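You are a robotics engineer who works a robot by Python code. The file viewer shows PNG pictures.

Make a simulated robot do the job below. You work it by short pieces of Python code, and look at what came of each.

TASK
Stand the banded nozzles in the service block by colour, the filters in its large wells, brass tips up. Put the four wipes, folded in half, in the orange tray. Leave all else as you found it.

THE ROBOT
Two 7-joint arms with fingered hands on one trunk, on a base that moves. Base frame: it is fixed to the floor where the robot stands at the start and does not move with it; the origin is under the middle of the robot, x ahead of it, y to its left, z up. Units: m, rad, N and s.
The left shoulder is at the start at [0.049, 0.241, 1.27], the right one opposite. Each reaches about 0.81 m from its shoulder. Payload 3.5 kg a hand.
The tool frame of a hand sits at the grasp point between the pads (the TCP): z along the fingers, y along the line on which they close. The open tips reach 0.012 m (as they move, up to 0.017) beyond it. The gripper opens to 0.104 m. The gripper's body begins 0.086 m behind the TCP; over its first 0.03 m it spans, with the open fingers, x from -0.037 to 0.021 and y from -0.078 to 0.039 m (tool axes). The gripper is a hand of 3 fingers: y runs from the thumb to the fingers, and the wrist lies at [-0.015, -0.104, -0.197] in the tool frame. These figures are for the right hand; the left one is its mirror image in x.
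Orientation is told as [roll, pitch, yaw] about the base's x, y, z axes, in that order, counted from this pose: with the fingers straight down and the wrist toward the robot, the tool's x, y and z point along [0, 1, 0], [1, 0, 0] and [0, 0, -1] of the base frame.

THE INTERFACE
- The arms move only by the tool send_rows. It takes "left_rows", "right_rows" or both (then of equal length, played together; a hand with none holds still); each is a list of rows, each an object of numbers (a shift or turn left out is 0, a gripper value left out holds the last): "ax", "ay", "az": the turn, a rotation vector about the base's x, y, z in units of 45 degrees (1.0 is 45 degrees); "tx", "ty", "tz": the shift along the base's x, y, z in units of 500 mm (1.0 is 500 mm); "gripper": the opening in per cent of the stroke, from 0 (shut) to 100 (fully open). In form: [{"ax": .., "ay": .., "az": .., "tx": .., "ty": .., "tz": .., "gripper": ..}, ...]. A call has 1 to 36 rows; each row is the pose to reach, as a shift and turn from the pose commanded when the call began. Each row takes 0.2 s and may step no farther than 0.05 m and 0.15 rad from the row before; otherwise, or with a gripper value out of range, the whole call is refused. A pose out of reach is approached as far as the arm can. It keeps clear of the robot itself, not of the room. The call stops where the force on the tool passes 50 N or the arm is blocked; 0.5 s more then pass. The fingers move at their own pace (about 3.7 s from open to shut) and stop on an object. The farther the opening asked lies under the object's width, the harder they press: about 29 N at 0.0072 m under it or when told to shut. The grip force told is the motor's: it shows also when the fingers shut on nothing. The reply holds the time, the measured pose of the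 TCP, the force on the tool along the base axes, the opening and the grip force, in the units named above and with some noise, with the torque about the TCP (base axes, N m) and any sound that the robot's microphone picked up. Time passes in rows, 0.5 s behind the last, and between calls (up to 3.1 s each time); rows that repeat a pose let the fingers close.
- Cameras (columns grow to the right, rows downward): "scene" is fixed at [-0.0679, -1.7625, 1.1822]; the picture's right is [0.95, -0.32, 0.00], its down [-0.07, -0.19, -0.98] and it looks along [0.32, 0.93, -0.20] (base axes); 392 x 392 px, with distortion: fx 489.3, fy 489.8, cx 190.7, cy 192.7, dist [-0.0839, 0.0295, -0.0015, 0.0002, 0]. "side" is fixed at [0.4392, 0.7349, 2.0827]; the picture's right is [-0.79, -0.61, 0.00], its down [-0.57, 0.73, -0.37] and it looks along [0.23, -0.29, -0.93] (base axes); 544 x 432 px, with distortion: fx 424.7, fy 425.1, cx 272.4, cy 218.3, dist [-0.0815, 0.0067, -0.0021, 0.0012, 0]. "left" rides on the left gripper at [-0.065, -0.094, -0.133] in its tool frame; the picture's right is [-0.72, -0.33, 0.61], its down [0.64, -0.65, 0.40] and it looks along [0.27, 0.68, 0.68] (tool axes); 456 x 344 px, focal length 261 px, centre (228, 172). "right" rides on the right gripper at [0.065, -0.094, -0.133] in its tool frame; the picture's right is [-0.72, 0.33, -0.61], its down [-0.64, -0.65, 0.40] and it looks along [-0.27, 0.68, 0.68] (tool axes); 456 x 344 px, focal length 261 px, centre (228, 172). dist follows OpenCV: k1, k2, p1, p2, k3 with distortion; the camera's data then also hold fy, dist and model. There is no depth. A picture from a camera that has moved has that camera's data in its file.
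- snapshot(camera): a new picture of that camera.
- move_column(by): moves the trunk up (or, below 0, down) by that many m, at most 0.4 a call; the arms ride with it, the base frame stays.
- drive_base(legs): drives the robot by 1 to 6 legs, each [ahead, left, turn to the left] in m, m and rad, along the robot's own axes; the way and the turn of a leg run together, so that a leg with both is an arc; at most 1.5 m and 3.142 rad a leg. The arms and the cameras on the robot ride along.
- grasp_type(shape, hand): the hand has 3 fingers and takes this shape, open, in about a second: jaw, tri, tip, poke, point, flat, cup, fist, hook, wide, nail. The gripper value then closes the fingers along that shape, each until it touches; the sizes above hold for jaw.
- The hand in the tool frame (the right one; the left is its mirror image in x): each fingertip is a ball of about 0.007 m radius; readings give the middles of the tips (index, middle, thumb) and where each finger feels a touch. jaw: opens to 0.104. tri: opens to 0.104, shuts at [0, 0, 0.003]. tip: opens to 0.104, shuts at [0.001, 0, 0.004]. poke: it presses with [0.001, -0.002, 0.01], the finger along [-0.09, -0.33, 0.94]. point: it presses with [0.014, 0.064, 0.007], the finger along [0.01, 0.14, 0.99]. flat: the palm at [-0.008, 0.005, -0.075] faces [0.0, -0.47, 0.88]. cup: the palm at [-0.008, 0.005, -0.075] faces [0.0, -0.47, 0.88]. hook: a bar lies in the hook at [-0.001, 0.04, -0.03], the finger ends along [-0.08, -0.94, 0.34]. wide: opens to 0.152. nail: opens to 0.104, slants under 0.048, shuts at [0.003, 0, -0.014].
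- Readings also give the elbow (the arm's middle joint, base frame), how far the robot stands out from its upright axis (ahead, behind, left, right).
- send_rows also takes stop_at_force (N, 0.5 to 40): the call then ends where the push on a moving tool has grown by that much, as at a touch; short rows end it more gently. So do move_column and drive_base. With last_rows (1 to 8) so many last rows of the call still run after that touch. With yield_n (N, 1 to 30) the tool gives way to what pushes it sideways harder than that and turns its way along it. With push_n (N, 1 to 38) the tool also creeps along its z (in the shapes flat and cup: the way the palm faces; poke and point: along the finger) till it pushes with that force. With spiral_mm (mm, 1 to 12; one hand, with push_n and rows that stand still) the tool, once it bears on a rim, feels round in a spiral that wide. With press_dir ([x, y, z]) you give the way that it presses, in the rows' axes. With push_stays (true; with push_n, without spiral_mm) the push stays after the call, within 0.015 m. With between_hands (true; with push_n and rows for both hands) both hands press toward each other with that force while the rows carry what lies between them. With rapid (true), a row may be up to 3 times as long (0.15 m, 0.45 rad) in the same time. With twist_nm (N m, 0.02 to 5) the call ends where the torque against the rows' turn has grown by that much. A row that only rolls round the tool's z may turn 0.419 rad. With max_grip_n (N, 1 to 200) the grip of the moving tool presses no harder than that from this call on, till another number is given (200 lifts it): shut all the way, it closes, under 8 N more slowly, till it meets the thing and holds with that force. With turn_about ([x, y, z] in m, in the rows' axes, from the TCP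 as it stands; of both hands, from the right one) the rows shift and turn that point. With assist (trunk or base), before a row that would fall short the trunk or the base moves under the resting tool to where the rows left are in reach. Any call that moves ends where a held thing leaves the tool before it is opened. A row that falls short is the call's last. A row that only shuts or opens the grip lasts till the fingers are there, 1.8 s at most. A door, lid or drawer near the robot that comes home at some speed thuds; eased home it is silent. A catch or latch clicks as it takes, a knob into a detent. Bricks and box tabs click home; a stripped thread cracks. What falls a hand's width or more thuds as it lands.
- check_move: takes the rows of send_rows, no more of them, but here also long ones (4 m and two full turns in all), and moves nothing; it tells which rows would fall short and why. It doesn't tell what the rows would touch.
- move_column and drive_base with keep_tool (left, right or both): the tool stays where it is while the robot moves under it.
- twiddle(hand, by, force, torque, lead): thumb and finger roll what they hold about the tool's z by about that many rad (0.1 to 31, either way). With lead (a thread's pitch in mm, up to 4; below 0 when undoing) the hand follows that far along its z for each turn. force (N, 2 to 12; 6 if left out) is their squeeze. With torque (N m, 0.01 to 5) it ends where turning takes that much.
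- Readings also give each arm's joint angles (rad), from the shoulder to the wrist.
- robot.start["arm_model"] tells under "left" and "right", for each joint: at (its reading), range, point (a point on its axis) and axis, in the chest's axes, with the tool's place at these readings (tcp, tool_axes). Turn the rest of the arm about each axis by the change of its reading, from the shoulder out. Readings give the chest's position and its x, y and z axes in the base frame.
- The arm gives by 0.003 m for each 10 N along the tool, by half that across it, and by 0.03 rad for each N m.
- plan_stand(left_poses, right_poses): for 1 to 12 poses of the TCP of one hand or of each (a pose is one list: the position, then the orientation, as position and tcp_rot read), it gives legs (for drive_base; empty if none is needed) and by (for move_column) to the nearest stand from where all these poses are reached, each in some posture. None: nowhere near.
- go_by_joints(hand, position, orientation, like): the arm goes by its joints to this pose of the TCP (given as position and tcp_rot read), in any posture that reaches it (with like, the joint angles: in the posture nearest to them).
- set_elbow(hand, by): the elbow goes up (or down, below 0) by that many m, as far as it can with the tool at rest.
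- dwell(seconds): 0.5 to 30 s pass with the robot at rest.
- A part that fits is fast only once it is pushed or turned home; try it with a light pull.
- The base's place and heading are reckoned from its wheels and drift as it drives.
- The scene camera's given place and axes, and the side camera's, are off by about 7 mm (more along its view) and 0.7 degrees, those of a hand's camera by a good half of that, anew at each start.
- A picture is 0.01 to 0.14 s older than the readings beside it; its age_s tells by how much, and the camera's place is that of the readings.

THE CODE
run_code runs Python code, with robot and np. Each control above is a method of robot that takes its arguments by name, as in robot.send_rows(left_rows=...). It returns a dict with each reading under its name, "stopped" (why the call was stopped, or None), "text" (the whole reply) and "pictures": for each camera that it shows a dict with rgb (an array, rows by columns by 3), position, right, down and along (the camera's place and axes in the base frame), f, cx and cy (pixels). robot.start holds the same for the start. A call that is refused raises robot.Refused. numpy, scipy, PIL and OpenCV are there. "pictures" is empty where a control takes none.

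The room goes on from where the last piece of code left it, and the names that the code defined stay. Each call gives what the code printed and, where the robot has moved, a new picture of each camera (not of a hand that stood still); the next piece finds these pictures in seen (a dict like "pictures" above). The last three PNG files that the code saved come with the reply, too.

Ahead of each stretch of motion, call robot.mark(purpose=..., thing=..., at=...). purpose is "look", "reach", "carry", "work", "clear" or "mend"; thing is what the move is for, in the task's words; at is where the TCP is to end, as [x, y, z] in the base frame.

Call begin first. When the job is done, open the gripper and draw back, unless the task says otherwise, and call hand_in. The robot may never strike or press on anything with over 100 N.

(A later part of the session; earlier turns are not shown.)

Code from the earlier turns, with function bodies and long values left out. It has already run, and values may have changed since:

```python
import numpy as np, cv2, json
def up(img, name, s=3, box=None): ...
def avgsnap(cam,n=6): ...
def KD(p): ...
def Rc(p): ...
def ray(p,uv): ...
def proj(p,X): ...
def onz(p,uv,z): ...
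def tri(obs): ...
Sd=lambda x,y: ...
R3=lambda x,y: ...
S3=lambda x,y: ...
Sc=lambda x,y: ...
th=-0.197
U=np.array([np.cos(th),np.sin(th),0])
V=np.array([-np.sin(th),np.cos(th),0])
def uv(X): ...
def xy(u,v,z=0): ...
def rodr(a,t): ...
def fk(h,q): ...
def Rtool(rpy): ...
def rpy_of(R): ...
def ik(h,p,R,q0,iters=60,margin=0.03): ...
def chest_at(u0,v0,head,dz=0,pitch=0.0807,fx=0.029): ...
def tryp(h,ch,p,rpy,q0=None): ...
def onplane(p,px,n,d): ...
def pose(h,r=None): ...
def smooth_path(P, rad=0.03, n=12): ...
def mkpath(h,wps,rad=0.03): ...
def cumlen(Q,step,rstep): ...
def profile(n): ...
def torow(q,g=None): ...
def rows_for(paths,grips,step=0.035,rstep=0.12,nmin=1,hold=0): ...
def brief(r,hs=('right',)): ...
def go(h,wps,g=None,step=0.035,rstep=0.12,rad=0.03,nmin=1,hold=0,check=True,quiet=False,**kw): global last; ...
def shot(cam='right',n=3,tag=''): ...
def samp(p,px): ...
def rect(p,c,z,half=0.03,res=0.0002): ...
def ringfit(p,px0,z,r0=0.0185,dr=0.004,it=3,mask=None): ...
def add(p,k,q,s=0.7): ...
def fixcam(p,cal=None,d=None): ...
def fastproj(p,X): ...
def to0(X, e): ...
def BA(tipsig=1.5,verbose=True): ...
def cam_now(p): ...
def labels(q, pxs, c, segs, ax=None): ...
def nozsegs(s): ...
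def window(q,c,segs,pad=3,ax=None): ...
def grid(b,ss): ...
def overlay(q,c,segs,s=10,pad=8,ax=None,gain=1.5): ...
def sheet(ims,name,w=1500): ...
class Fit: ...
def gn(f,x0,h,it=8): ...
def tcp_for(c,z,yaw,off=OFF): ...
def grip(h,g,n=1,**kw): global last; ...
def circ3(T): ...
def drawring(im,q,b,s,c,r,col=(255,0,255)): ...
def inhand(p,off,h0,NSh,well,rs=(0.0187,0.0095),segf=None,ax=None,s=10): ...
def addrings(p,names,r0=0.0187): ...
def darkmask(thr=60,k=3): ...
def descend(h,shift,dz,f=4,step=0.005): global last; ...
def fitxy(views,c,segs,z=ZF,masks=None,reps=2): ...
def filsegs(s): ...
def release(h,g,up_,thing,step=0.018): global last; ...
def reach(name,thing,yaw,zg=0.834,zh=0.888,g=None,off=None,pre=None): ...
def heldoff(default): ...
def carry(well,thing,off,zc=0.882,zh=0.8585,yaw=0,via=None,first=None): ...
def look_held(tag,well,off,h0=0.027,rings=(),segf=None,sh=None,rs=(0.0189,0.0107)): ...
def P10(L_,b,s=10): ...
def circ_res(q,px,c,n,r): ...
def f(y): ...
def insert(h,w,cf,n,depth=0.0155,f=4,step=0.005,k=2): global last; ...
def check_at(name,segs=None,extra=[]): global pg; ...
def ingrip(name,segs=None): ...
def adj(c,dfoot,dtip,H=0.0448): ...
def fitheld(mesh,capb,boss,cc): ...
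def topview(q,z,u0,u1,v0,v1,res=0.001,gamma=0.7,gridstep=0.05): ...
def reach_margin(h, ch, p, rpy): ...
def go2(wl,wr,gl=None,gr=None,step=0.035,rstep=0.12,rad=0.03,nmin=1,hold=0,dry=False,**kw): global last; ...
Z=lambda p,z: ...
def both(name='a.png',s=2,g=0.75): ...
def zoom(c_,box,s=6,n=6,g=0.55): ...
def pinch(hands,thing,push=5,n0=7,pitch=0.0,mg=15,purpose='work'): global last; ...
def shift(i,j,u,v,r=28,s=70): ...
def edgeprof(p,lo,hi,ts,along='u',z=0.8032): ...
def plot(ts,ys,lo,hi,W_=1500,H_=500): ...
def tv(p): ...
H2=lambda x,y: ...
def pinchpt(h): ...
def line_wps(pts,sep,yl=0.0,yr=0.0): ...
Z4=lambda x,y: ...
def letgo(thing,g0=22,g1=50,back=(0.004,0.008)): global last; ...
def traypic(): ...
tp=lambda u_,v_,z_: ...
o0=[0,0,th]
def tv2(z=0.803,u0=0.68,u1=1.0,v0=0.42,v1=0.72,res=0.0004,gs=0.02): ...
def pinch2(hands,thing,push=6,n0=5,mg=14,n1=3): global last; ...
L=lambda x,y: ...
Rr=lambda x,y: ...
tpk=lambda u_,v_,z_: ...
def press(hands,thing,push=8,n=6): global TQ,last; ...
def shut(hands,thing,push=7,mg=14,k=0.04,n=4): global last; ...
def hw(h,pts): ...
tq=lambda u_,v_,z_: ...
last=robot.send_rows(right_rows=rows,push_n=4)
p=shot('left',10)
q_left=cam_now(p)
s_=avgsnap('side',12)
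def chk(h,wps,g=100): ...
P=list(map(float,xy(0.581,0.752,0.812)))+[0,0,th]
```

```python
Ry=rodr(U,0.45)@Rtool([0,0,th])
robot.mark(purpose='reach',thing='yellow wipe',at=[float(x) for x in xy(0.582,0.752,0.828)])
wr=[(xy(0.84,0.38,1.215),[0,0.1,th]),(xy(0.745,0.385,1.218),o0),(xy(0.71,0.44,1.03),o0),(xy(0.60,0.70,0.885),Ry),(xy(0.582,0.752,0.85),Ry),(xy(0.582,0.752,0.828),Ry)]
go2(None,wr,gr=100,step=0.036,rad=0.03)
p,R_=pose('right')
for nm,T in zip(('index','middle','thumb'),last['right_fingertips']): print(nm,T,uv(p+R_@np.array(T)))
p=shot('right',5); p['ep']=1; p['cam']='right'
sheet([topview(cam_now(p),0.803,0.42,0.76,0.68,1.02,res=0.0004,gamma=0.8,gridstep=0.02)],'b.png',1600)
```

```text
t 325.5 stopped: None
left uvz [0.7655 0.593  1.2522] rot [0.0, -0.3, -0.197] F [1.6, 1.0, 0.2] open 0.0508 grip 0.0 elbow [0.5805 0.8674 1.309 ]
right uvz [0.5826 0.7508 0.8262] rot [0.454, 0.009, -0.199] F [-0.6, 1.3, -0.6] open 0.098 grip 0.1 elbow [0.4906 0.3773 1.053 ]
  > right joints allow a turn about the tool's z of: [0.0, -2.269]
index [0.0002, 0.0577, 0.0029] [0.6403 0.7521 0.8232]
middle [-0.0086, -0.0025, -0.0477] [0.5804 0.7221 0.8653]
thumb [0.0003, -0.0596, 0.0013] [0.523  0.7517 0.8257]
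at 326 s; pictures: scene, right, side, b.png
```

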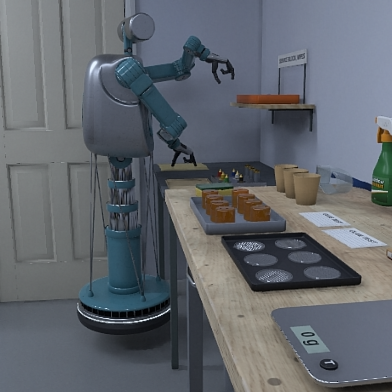

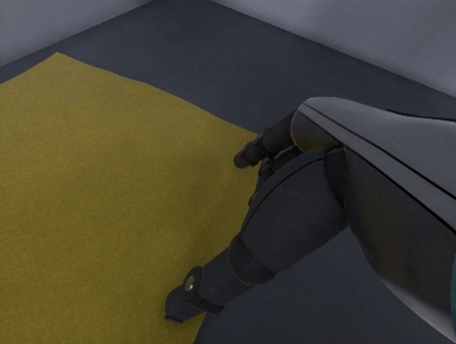

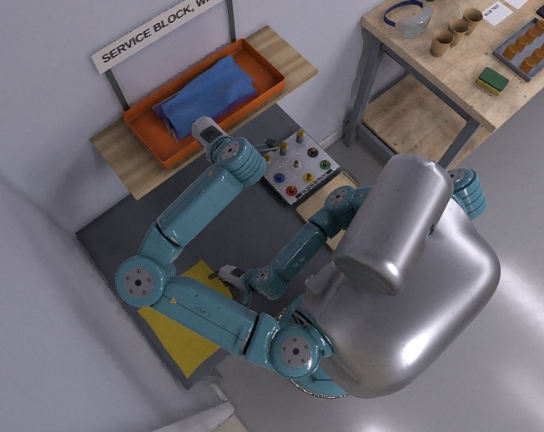

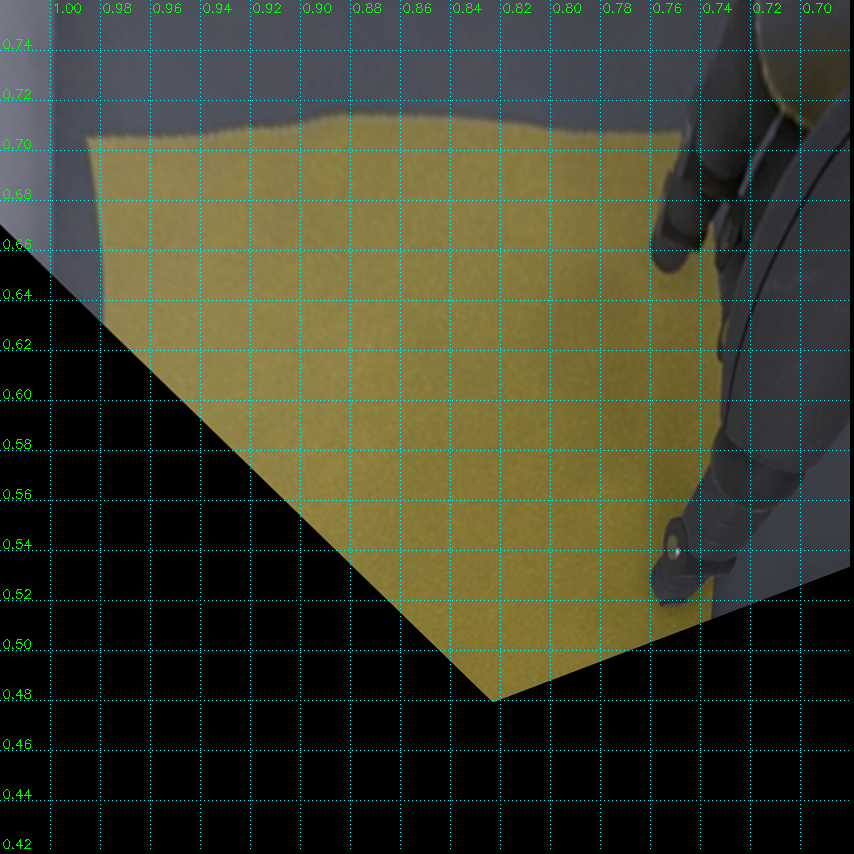

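```python
robot.mark(purpose='reach',thing='yellow wipe',at=[float(x) for x in xy(0.583,0.758,0.812)])
Ry=rodr(U,0.5)@Rtool([0,0,th])
go2(None,[(xy(0.582,0.758,0.819),Ry)],step=0.008)
T0=np.array(last['right_ft_torque']);F0=np.array(last['right_wrist_force'])
last=robot.send_rows(right_rows=[torow(np.zeros(6))]*6,push_n=10,press_dir=[0,0,-1])
brief(last,('right',))
print('dF',np.array(last['right_wrist_force'])-F0,'tqV',(np.array(last['right_ft_torque'])-T0)@V,'tqU',(np.array(last['right_ft_torque'])-T0)@U)
p,R_=pose('right')
for nm,T in zip(('index','middle','thumb'),last['right_fingertips']): print(nm,T,uv(p+R_@np.array(T)))
sheet([zoom('right',(130,110,300,344),s=4,n=6,g=0.7)],'a.png',2000)
```

```text
t 326.5 stopped: None
left uvz [0.7653 0.593  1.2522] rot [0.0, -0.3, -0.197] F [1.8, 0.7, 0.4] open 0.0508 grip 0.1 elbow [0.5805 0.8674 1.309 ]
right uvz [0.5816 0.7585 0.8193] rot [0.494, 0.005, -0.197] F [-0.6, 0.7, -0.7] open 0.098 grip 0.0 elbow [0.493  0.3809 1.057 ]
  > right joints allow a turn about the tool's z of: [0.0, -2.094]
t 328.2 stopped: None
right uvz [0.5806 0.7582 0.8086] rot [0.503, 0.003, -0.192] F [-2.1, -1.6, 9.9] open 0.0905 grip 0.0 elbow [0.5008 0.3875 1.067 ]
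  > left_mean force: [1.71, 0.9, 0.17]
  > right_mean force: [-1.04, -1.18, 6.24]
  > right joints allow a turn about the tool's z of: [0.0, -1.92]
dF [-1.5 -2.3 10.6] tqV 0.058839490478599356 tqU -0.011743694487631021
index [-0.0002, 0.0585, 0.0027] [0.6391 0.7596 0.806 ]
middle [-0.0086, -0.0025, -0.0477] [0.5784 0.7277 0.8463]
thumb [0.0003, -0.0596, 0.0013] [0.521  0.7588 0.8078]
at 328 s; pictures: scene, right, side, a.png
```

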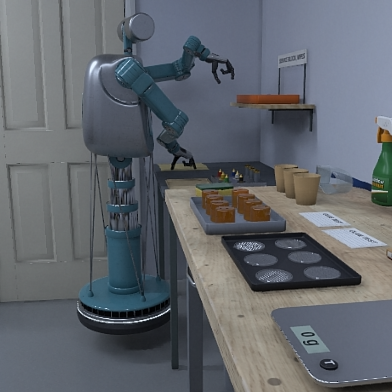

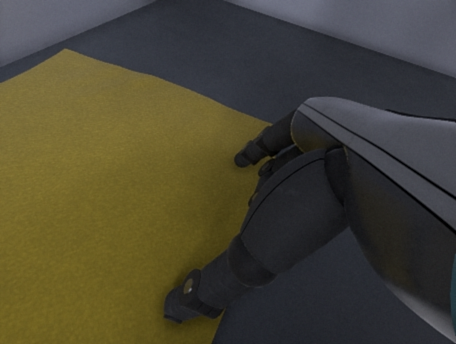

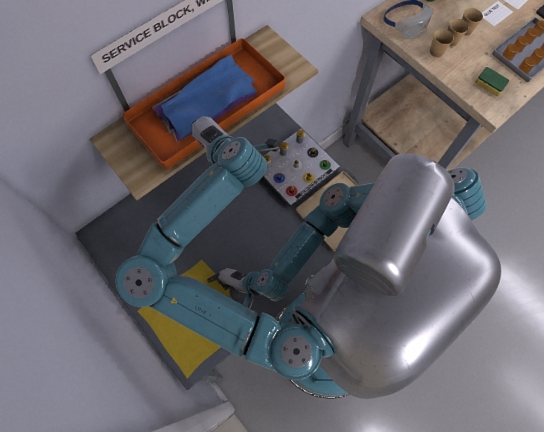

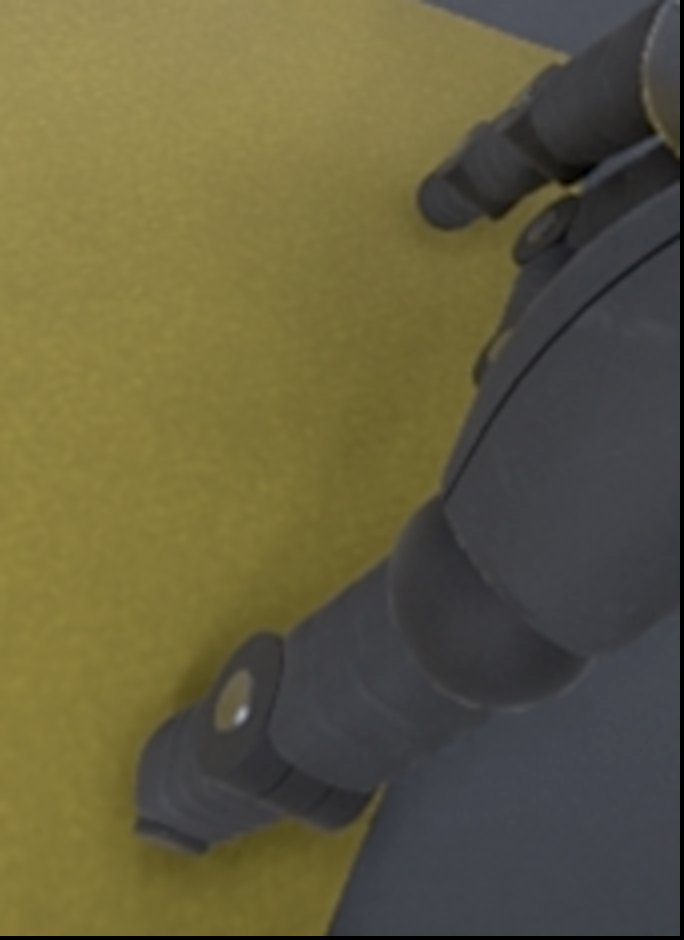

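```python
robot.mark(purpose='carry',thing='yellow wipe',at=[float(x) for x in xy(0.70,0.474,0.81)])
N=18
s=[(1-np.cos(np.pi*i/N))/2*0.4+0.6*i/N for i in range(1,N+1)]
rows=[torow(np.r_[xy(0.12*t,-0.285*t,0),-0.3*max(0,(t-0.3)/0.7)*U]) for t in s]
c=robot.check_move(right_rows=rows);print(c['text'])
assert 'fall short' not in c['text']
last=robot.send_rows(right_rows=rows,push_n=10,press_dir=[0,0,-1]); brief(last,('right',))
p=shot('right',5); p['ep']=1; p['cam']='right'
s_=avgsnap('side',8); s_['cam']='side'; s_['ep']=0
sheet([topview(cam_now(p),0.803,0.52,0.88,0.41,0.77,0.0005,gamma=0.7,gridstep=0.02),topview(cam_now(s_),0.803,0.52,0.88,0.41,0.77,0.0005,gamma=0.7,gridstep=0.02)],'b.png',1600)
```

```text
every row is in reach
right fingertips at the last pose, as now bent (base frame): [[0.838, 0.316, 0.802], [0.774, 0.31, 0.848], [0.722, 0.339, 0.803]]
t 332.6 stopped: None
right uvz [0.7005 0.4794 0.8111] rot [0.211, -0.019, -0.182] F [-1.7, 8.0, 9.8] open 0.0948 grip 0.1 elbow [0.5537 0.1686 1.113 ]
  > right joints allow a turn about the tool's z of: [2.443, -2.618]
at 333 s; pictures: scene, right, side, b.png
```

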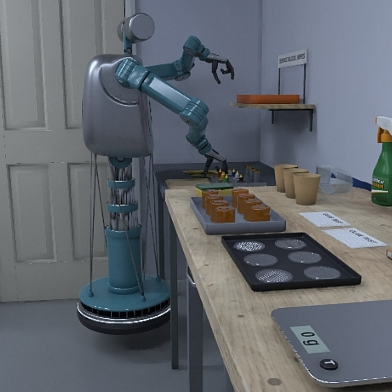

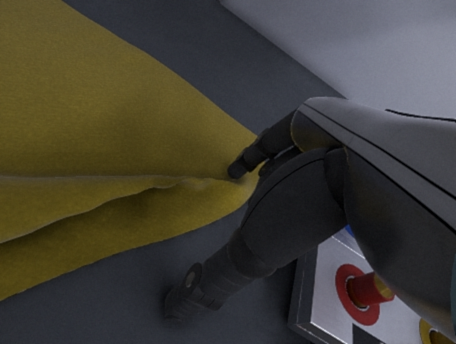

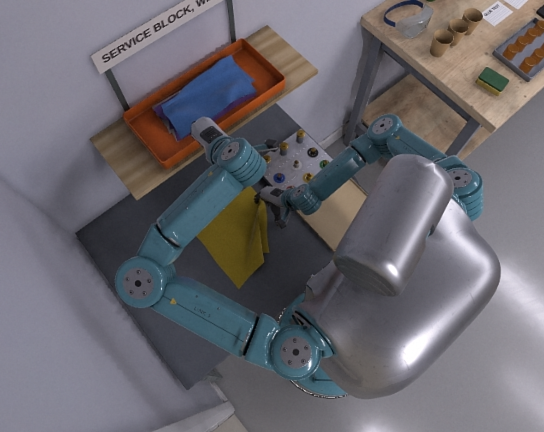

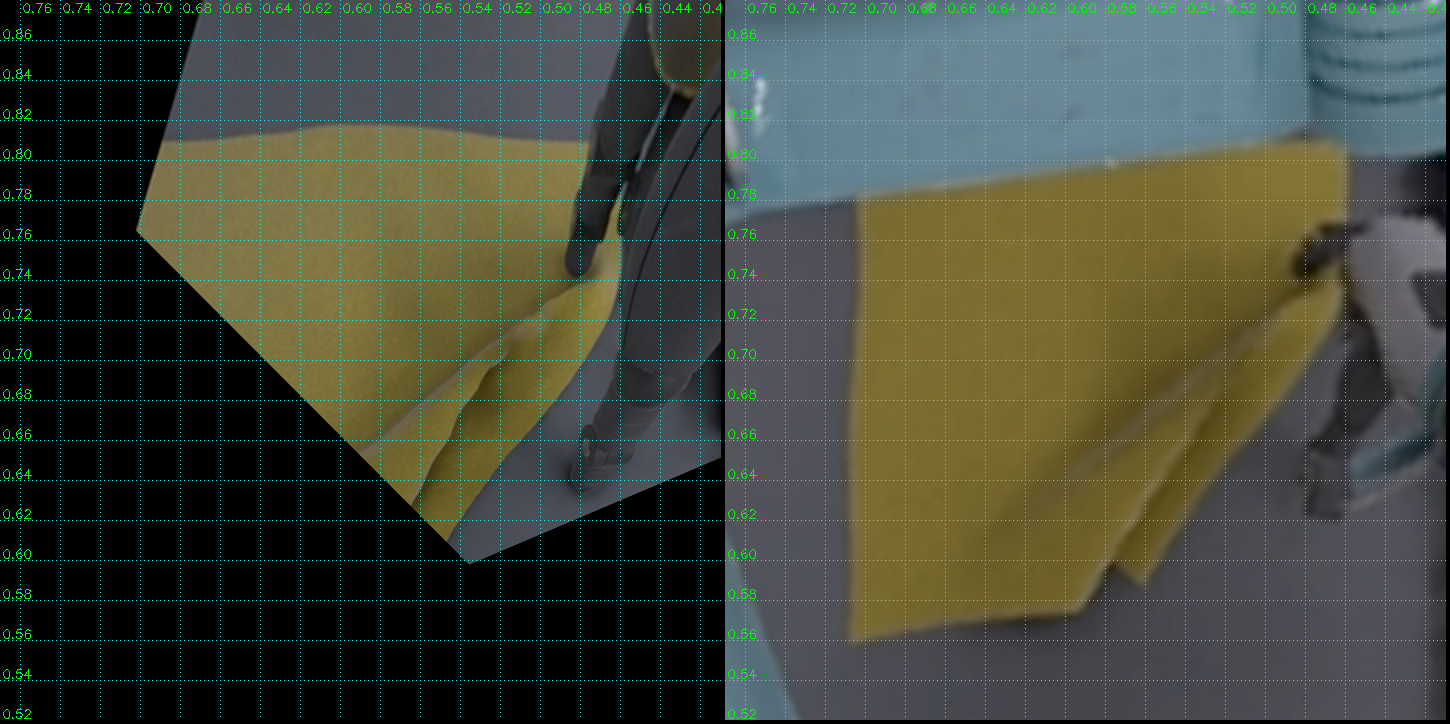

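```python
Rq=rodr(V,0.1)@Rtool([0,0,th]); ti=np.array([0.0,0.021,0.0046])
tq=lambda u_,v_,z_: xy(u_,v_,z_)-Rq@ti
robot.mark(purpose='mend',thing='yellow wipe',at=[float(x) for x in tq(0.611,0.556,0.812)])
pr=pose('right')[0]
wr=[(pr+xy(-0.004,0,0.04),[0.1,0.03,th]),(tq(0.611,0.548,0.85),Rq),(tq(0.611,0.555,0.820),Rq)]
rows=rows_for({'right':mkpath('right',wr,0.02)},{'right':28},0.016,0.12,1,0)
for r_ in rows['right_rows'][:2]: r_.pop('gripper',None)
c=robot.check_move(**rows); assert 'fall short' not in c['text'],c['text']
last=robot.send_rows(**rows); brief(last,('right',))
p,R_=pose('right')
for nm,T in zip(('index','middle','thumb'),last['right_fingertips']): print(nm,T,uv(p+R_@np.array(T)))
sheet([zoom('right',(100,100,300,300),s=5,n=6,g=0.7)],'a.png',2000)
```

```text
t 336.4 stopped: None
right uvz [0.5915 0.5492 0.8201] rot [-0.012, 0.113, -0.216] F [-0.3, 0.3, 0.3] open 0.029 grip 0.0 elbow [0.5626 0.2724 1.099 ]
  > right joints allow a turn about the tool's z of: [1.571, -1.571]
index [-0.0004, 0.02, 0.0044] [0.6109 0.5484 0.8135]
middle [-0.0092, -0.0036, -0.0469] [0.5931 0.5405 0.8672]
thumb [-0.0001, -0.0229, 0.0025] [0.5685 0.5495 0.8202]
at 336 s; pictures: scene, right, side, a.png
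```

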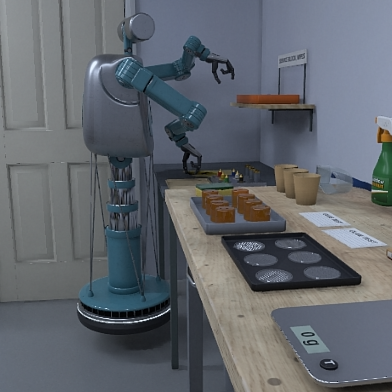

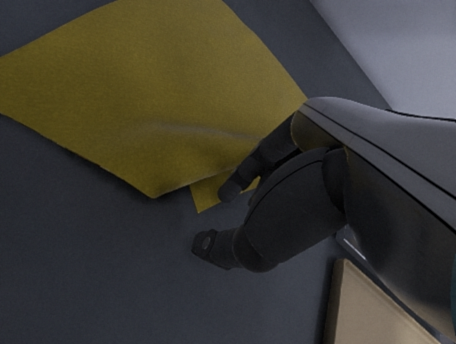

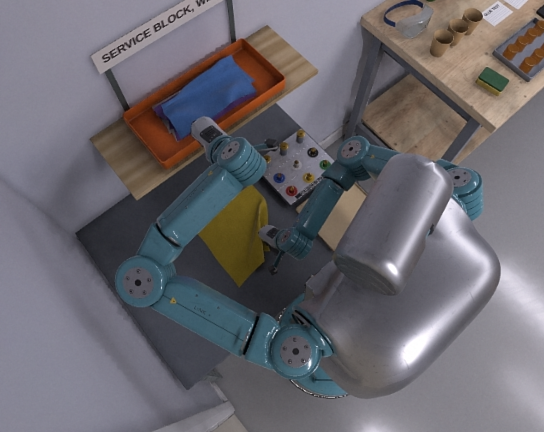

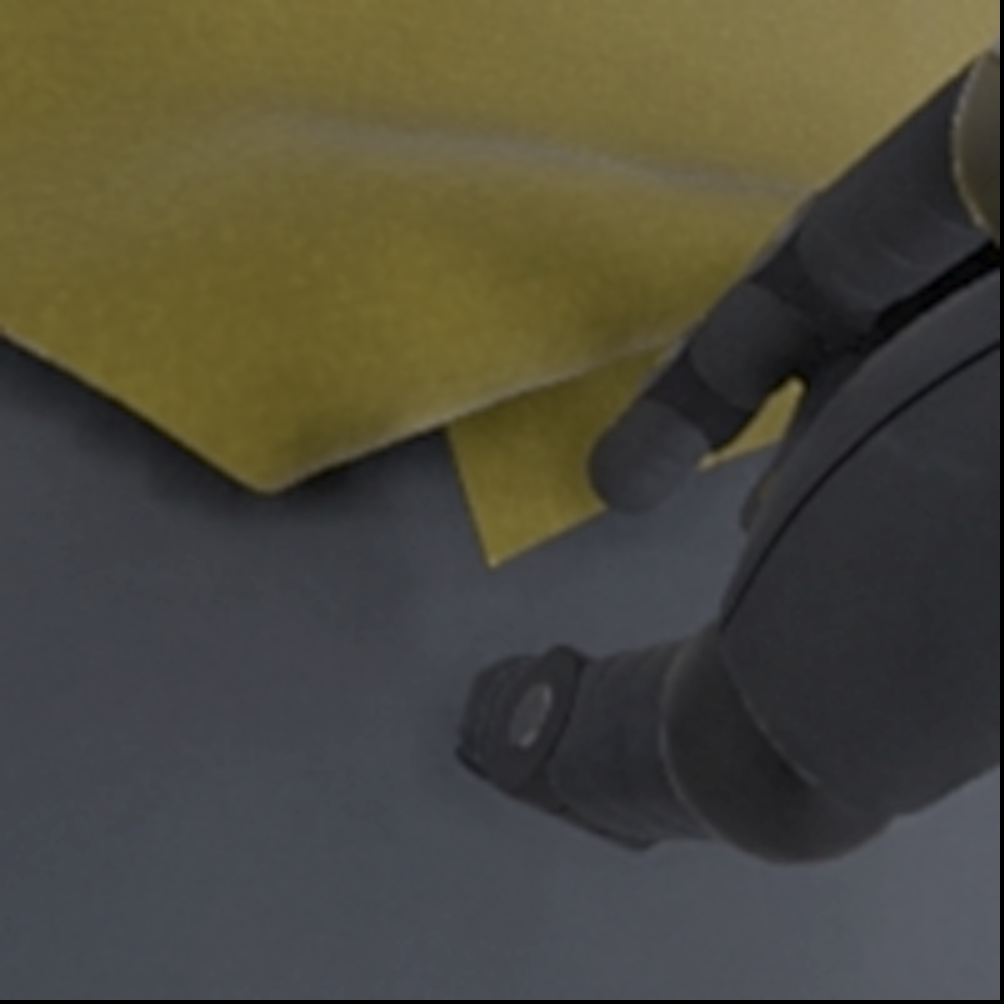

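```python
robot.mark(purpose='mend',thing='yellow wipe',at=[float(x) for x in tq(0.58,0.468,0.809)])
pr=pose('right')[0]
go2(None,[(pr+xy(-0.003,0.015,0.0),Rq)],step=0.008)
c0=np.array([0.745,0.468]);p0=np.array([0.608,0.563]);r0=p0-c0
rows=[torow(np.zeros(6))]*4
for i in range(1,11):
    a=0.615*i/10
    r_=np.array([np.cos(a)*r0[0]-np.sin(a)*r0[1],np.sin(a)*r0[0]+np.cos(a)*r0[1]])+c0-p0
    rows.append(torow(np.r_[xy(r_[0],r_[1],0),0,0,0]))
print(r_+p0)
c=robot.check_move(right_rows=rows); assert 'fall short' not in c['text'],c['text']
last=robot.send_rows(right_rows=rows,push_n=6,press_dir=[0,0,-1]); brief(last,('right',))
p=shot('right',5); p['ep']=1; p['cam']='right'
s_=avgsnap('side',8); s_['cam']='side'; s_['ep']=0
sheet([topview(cam_now(p),0.803,0.52,0.88,0.41,0.77,0.0005,gamma=0.7,gridstep=0.02),topview(cam_now(s_),0.803,0.52,0.88,0.41,0.77,0.0005,gamma=0.7,gridstep=0.02)],'b.png',1600)
```

```text
t 337.2 stopped: None
left uvz [0.7653 0.5932 1.2526] rot [0.0, -0.302, -0.197] F [1.5, 1.0, 0.9] open 0.0508 grip 0.1 elbow [0.5805 0.8674 1.309 ]
right uvz [0.5888 0.564  0.8203] rot [-0.005, 0.105, -0.197] F [0.0, -0.4, -0.4] open 0.029 grip 0.0 elbow [0.5602 0.2841 1.097 ]
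  > right joints allow a turn about the tool's z of: [1.222, -1.571]
[0.5783 0.4666]
t 340.5 stopped: None
right uvz [0.5588 0.4705 0.8146] rot [0.002, 0.099, -0.192] F [0.9, 4.0, 5.4] open 0.0287 grip 0.1 elbow [0.5486 0.1941 1.094 ]
  > right_touch: [[0.0026, 0.022, 0.0117], -, -]
  > right joints allow a turn about the tool's z of: [1.222, -6.283]
at 341 s; pictures: scene, right, side, b.png
```

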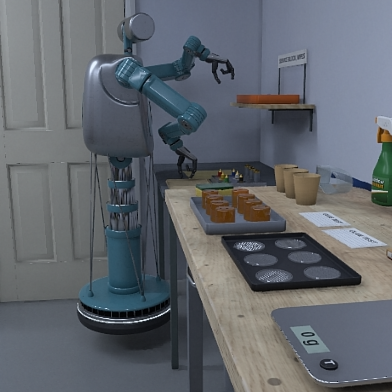

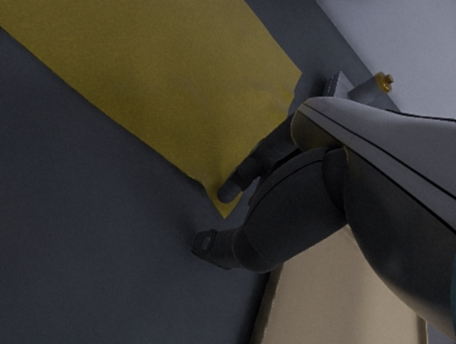

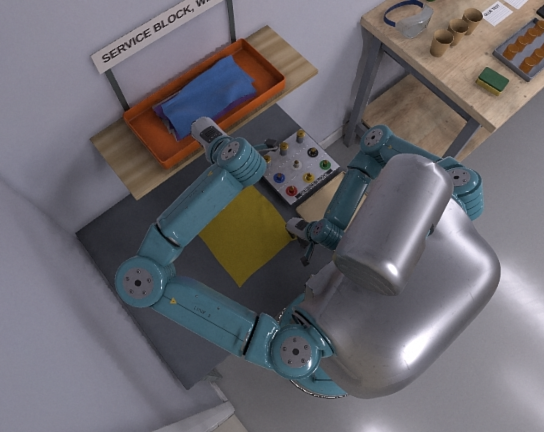

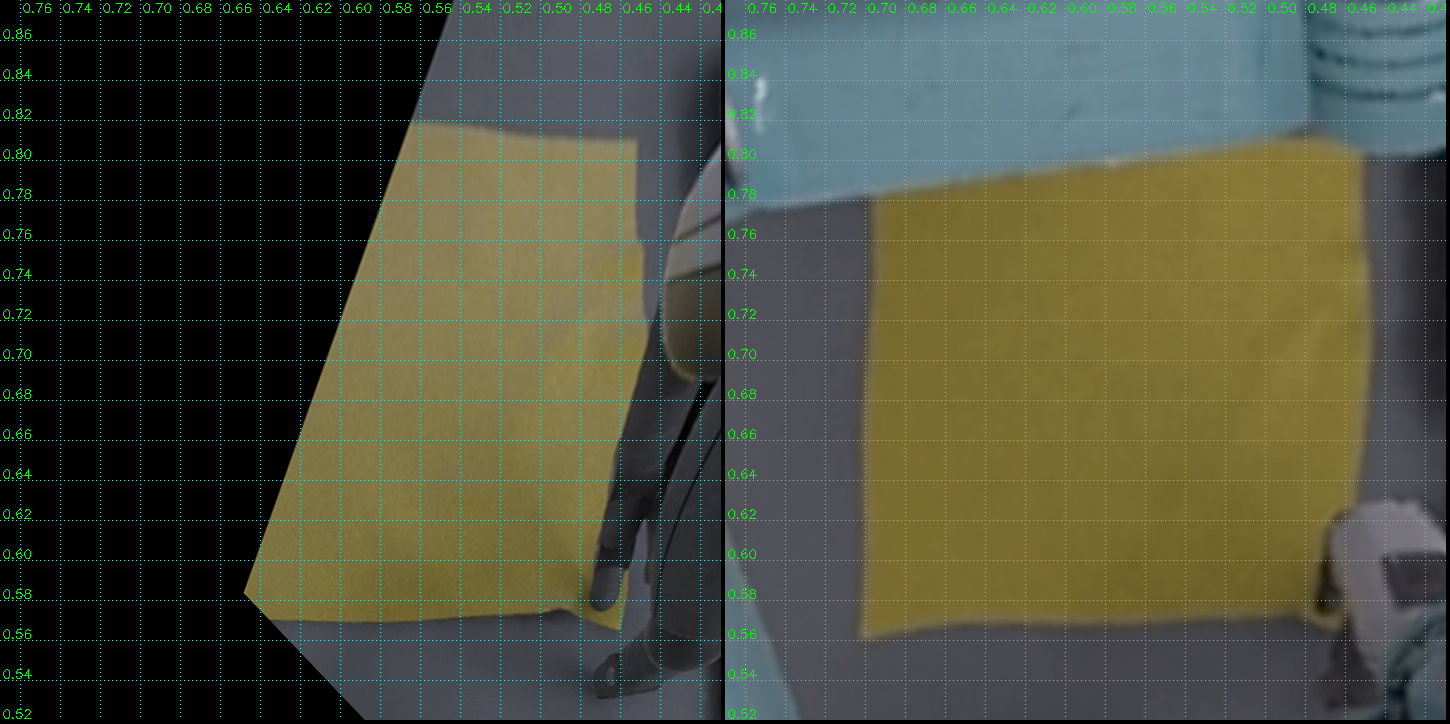

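```python
robot.mark(purpose='reach',thing='yellow wipe',at=[float(x) for x in xy(0.688,0.474,0.83)])
pr=pose('right')[0]
wr=[(pr+xy(0.002,0,0.032),[0,0.06,th]),(xy(0.688,0.474,0.848),o0),(xy(0.688,0.474,0.834),o0)]
wl=[(xy(0.735,0.60,1.18),[0,-0.15,th]),(xy(0.70,0.645,0.95),o0),(xy(0.685,0.676,0.86),o0),(xy(0.685,0.676,0.832),o0)]
go2(wl,wr,gl=28,gr=28,step=0.034,rad=0.02)
for h in('left','right'): print(last[h+'_fingertips'])
tv2(u0=0.54,u1=0.84,v0=0.43,v1=0.73)
s_=avgsnap('side',8); s_['cam']='side'; s_['ep']=0
sheet([topview(cam_now(s_),0.803,0.52,0.88,0.41,0.77,0.0005,gamma=0.7,gridstep=0.02)],'a.png',1600)
```

```text
t 343.9 stopped: None
left uvz [0.6848 0.675  0.8319] rot [0.002, 0.002, -0.197] F [0.5, -0.3, 0.5] open 0.0258 grip 0.1 elbow [0.4901 0.937  1.124 ]
right uvz [0.6881 0.471  0.8312] rot [-0.007, 0.005, -0.202] F [-0.2, 0.4, 0.2] open 0.0281 grip 0.1 elbow [0.5716 0.1967 1.13  ]
  > left joints allow a turn about the tool's z of: [1.047, -1.92]
  > right joints allow a turn about the tool's z of: [2.269, -1.396]
[[-0.0001, 0.0207, 0.0037], [0.0084, -0.0027, -0.0459], [0.0003, -0.0216, 0.0027]]
[[-0.0001, 0.0217, 0.0042], [-0.0092, -0.0036, -0.0469], [-0.0001, -0.0229, 0.0025]]
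at 344 s; pictures: scene, right, left, side, b.png, a.png
```

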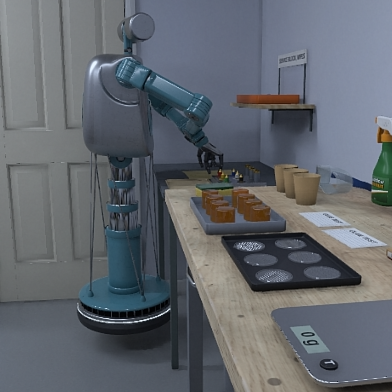

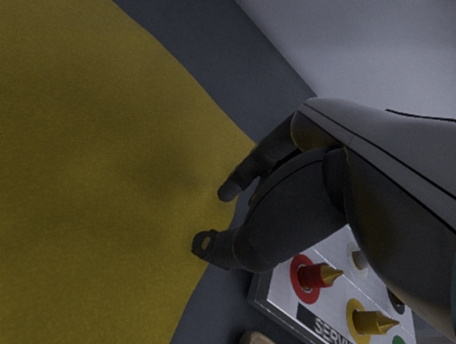

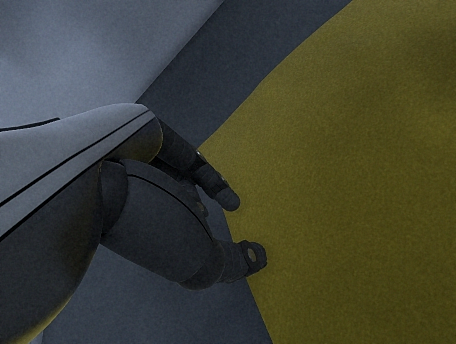

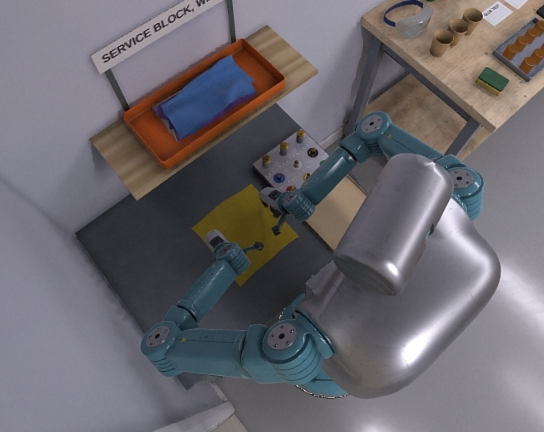

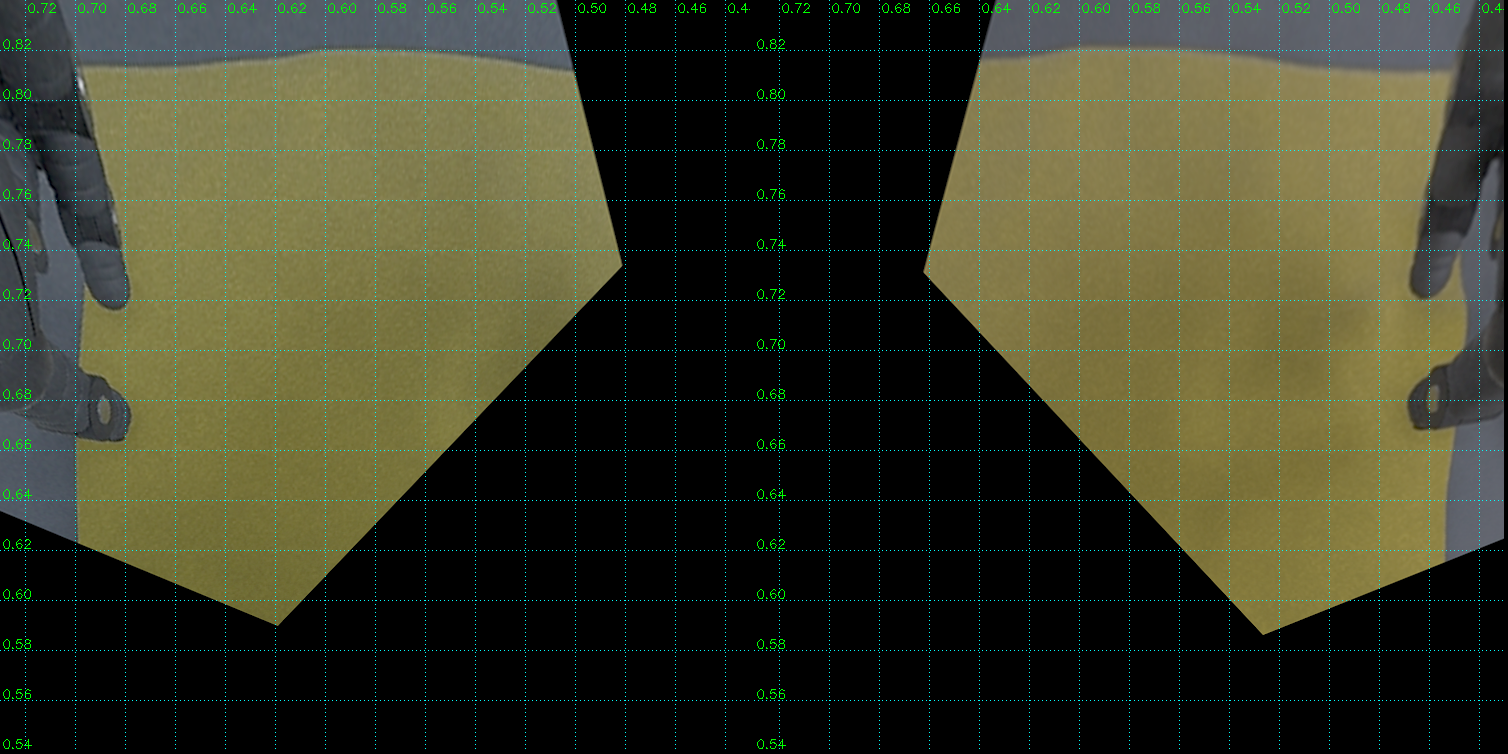

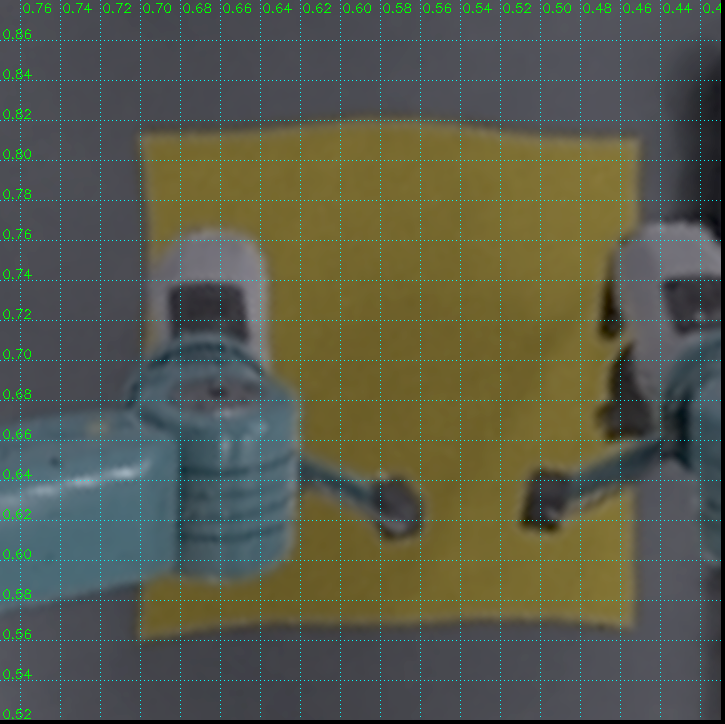

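```python
robot.mark(purpose='reach',thing='yellow wipe',at=[float(x) for x in xy(0.689,0.473,0.812)])
go2([(xy(0.687,0.673,0.817),[0,0.014,th])],[(xy(0.689,0.473,0.817),[0,0.004,th])],step=0.009)
press(('left','right'),'yellow wipe',push=8,n=6)
```

```text
t 344.8 stopped: None
left uvz [0.6872 0.6731 0.8173] rot [-0.005, 0.011, -0.197] F [0.3, 0.2, 0.7] open 0.0258 grip 0.1 elbow [0.4901 0.9319 1.118 ]
right uvz [0.6889 0.4729 0.8173] rot [0.002, 0.003, -0.194] F [0.0, 0.4, 0.4] open 0.0281 grip 0.2 elbow [0.568 0.199 1.122]
  > left joints allow a turn about the tool's z of: [1.047, -2.094]
  > right joints allow a turn about the tool's z of: [2.094, -1.396]
left [0.6881 0.6729 0.812 ] [-0.005, 0.007, -0.194] dF [ 2.3 -0.7  3.4] tqV -0.153 None [[0.0001, 0.0202, 0.0035], [0.0089, -0.003, -0.0478], [-0.0006, -0.0189, 0.0019]]
right [0.6874 0.4741 0.8122] [0.003, 0.007, -0.192] dF [-5.   0.4  7.3] tqV 0.175 None [[0.0011, 0.0148, 0.0019], [-0.0092, -0.0037, -0.0501], [-0.0005, -0.0198, 0.0026]]
at 346 s; pictures: scene, right, left, side
```

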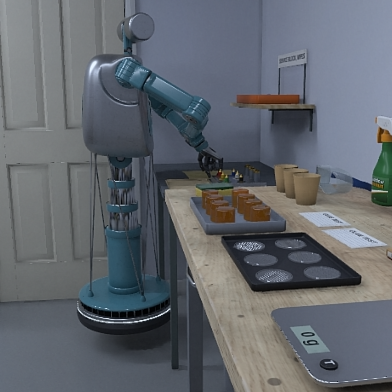

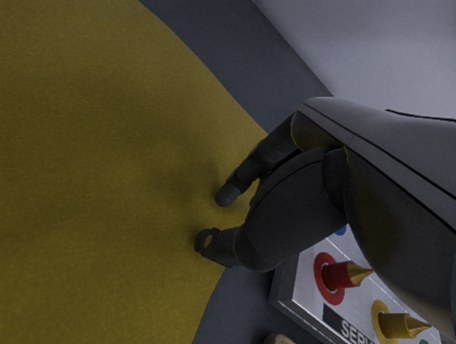

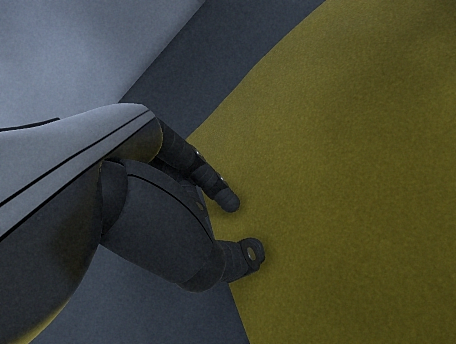

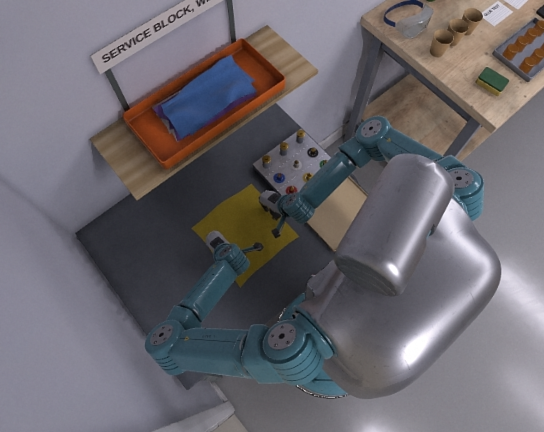

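```python
shut(('left','right'),'yellow wipe',push=7,mg=14,k=0.025,n=8)
tv2(u0=0.54,u1=0.84,v0=0.43,v1=0.73)
```

```text
t 348.8 stopped: stopped in row 8 (left hand): the held thing left the tool; the commanded pose is now the measured one
left uvz [0.6872 0.6724 0.8129] rot [-0.005, 0.01, -0.195] F [-0.6, 0.5, 4.4] open 0.0 grip 0.1 elbow [0.4895 0.9298 1.114 ]
right uvz [0.6889 0.4731 0.8114] rot [0.002, 0.007, -0.194] F [-0.6, 0.5, 0.5] open 0.0072 grip 13.7 elbow [0.5667 0.2008 1.118 ]
  > left_mean force: [-2.08, 0.06, 7.71]
  > right_mean force: [-2.05, 0.46, 6.05]
  > left joints allow a turn about the tool's z of: [1.047, -2.094]
  > right joints allow a turn about the tool's z of: [2.094, -1.396]
  > stopped in row 8 (left hand): the held thing left the tool; the commanded pose is now the measured one
left [-0.0012  0.0097  0.0044] [-0.0006 -0.0015  0.003 ] 0.0113
right [0.0008 0.004  0.0024] [-0.0012 -0.0034 -0.0003] 0.0081
at 349 s; pictures: scene, right, left, side, a.png, b.png
```

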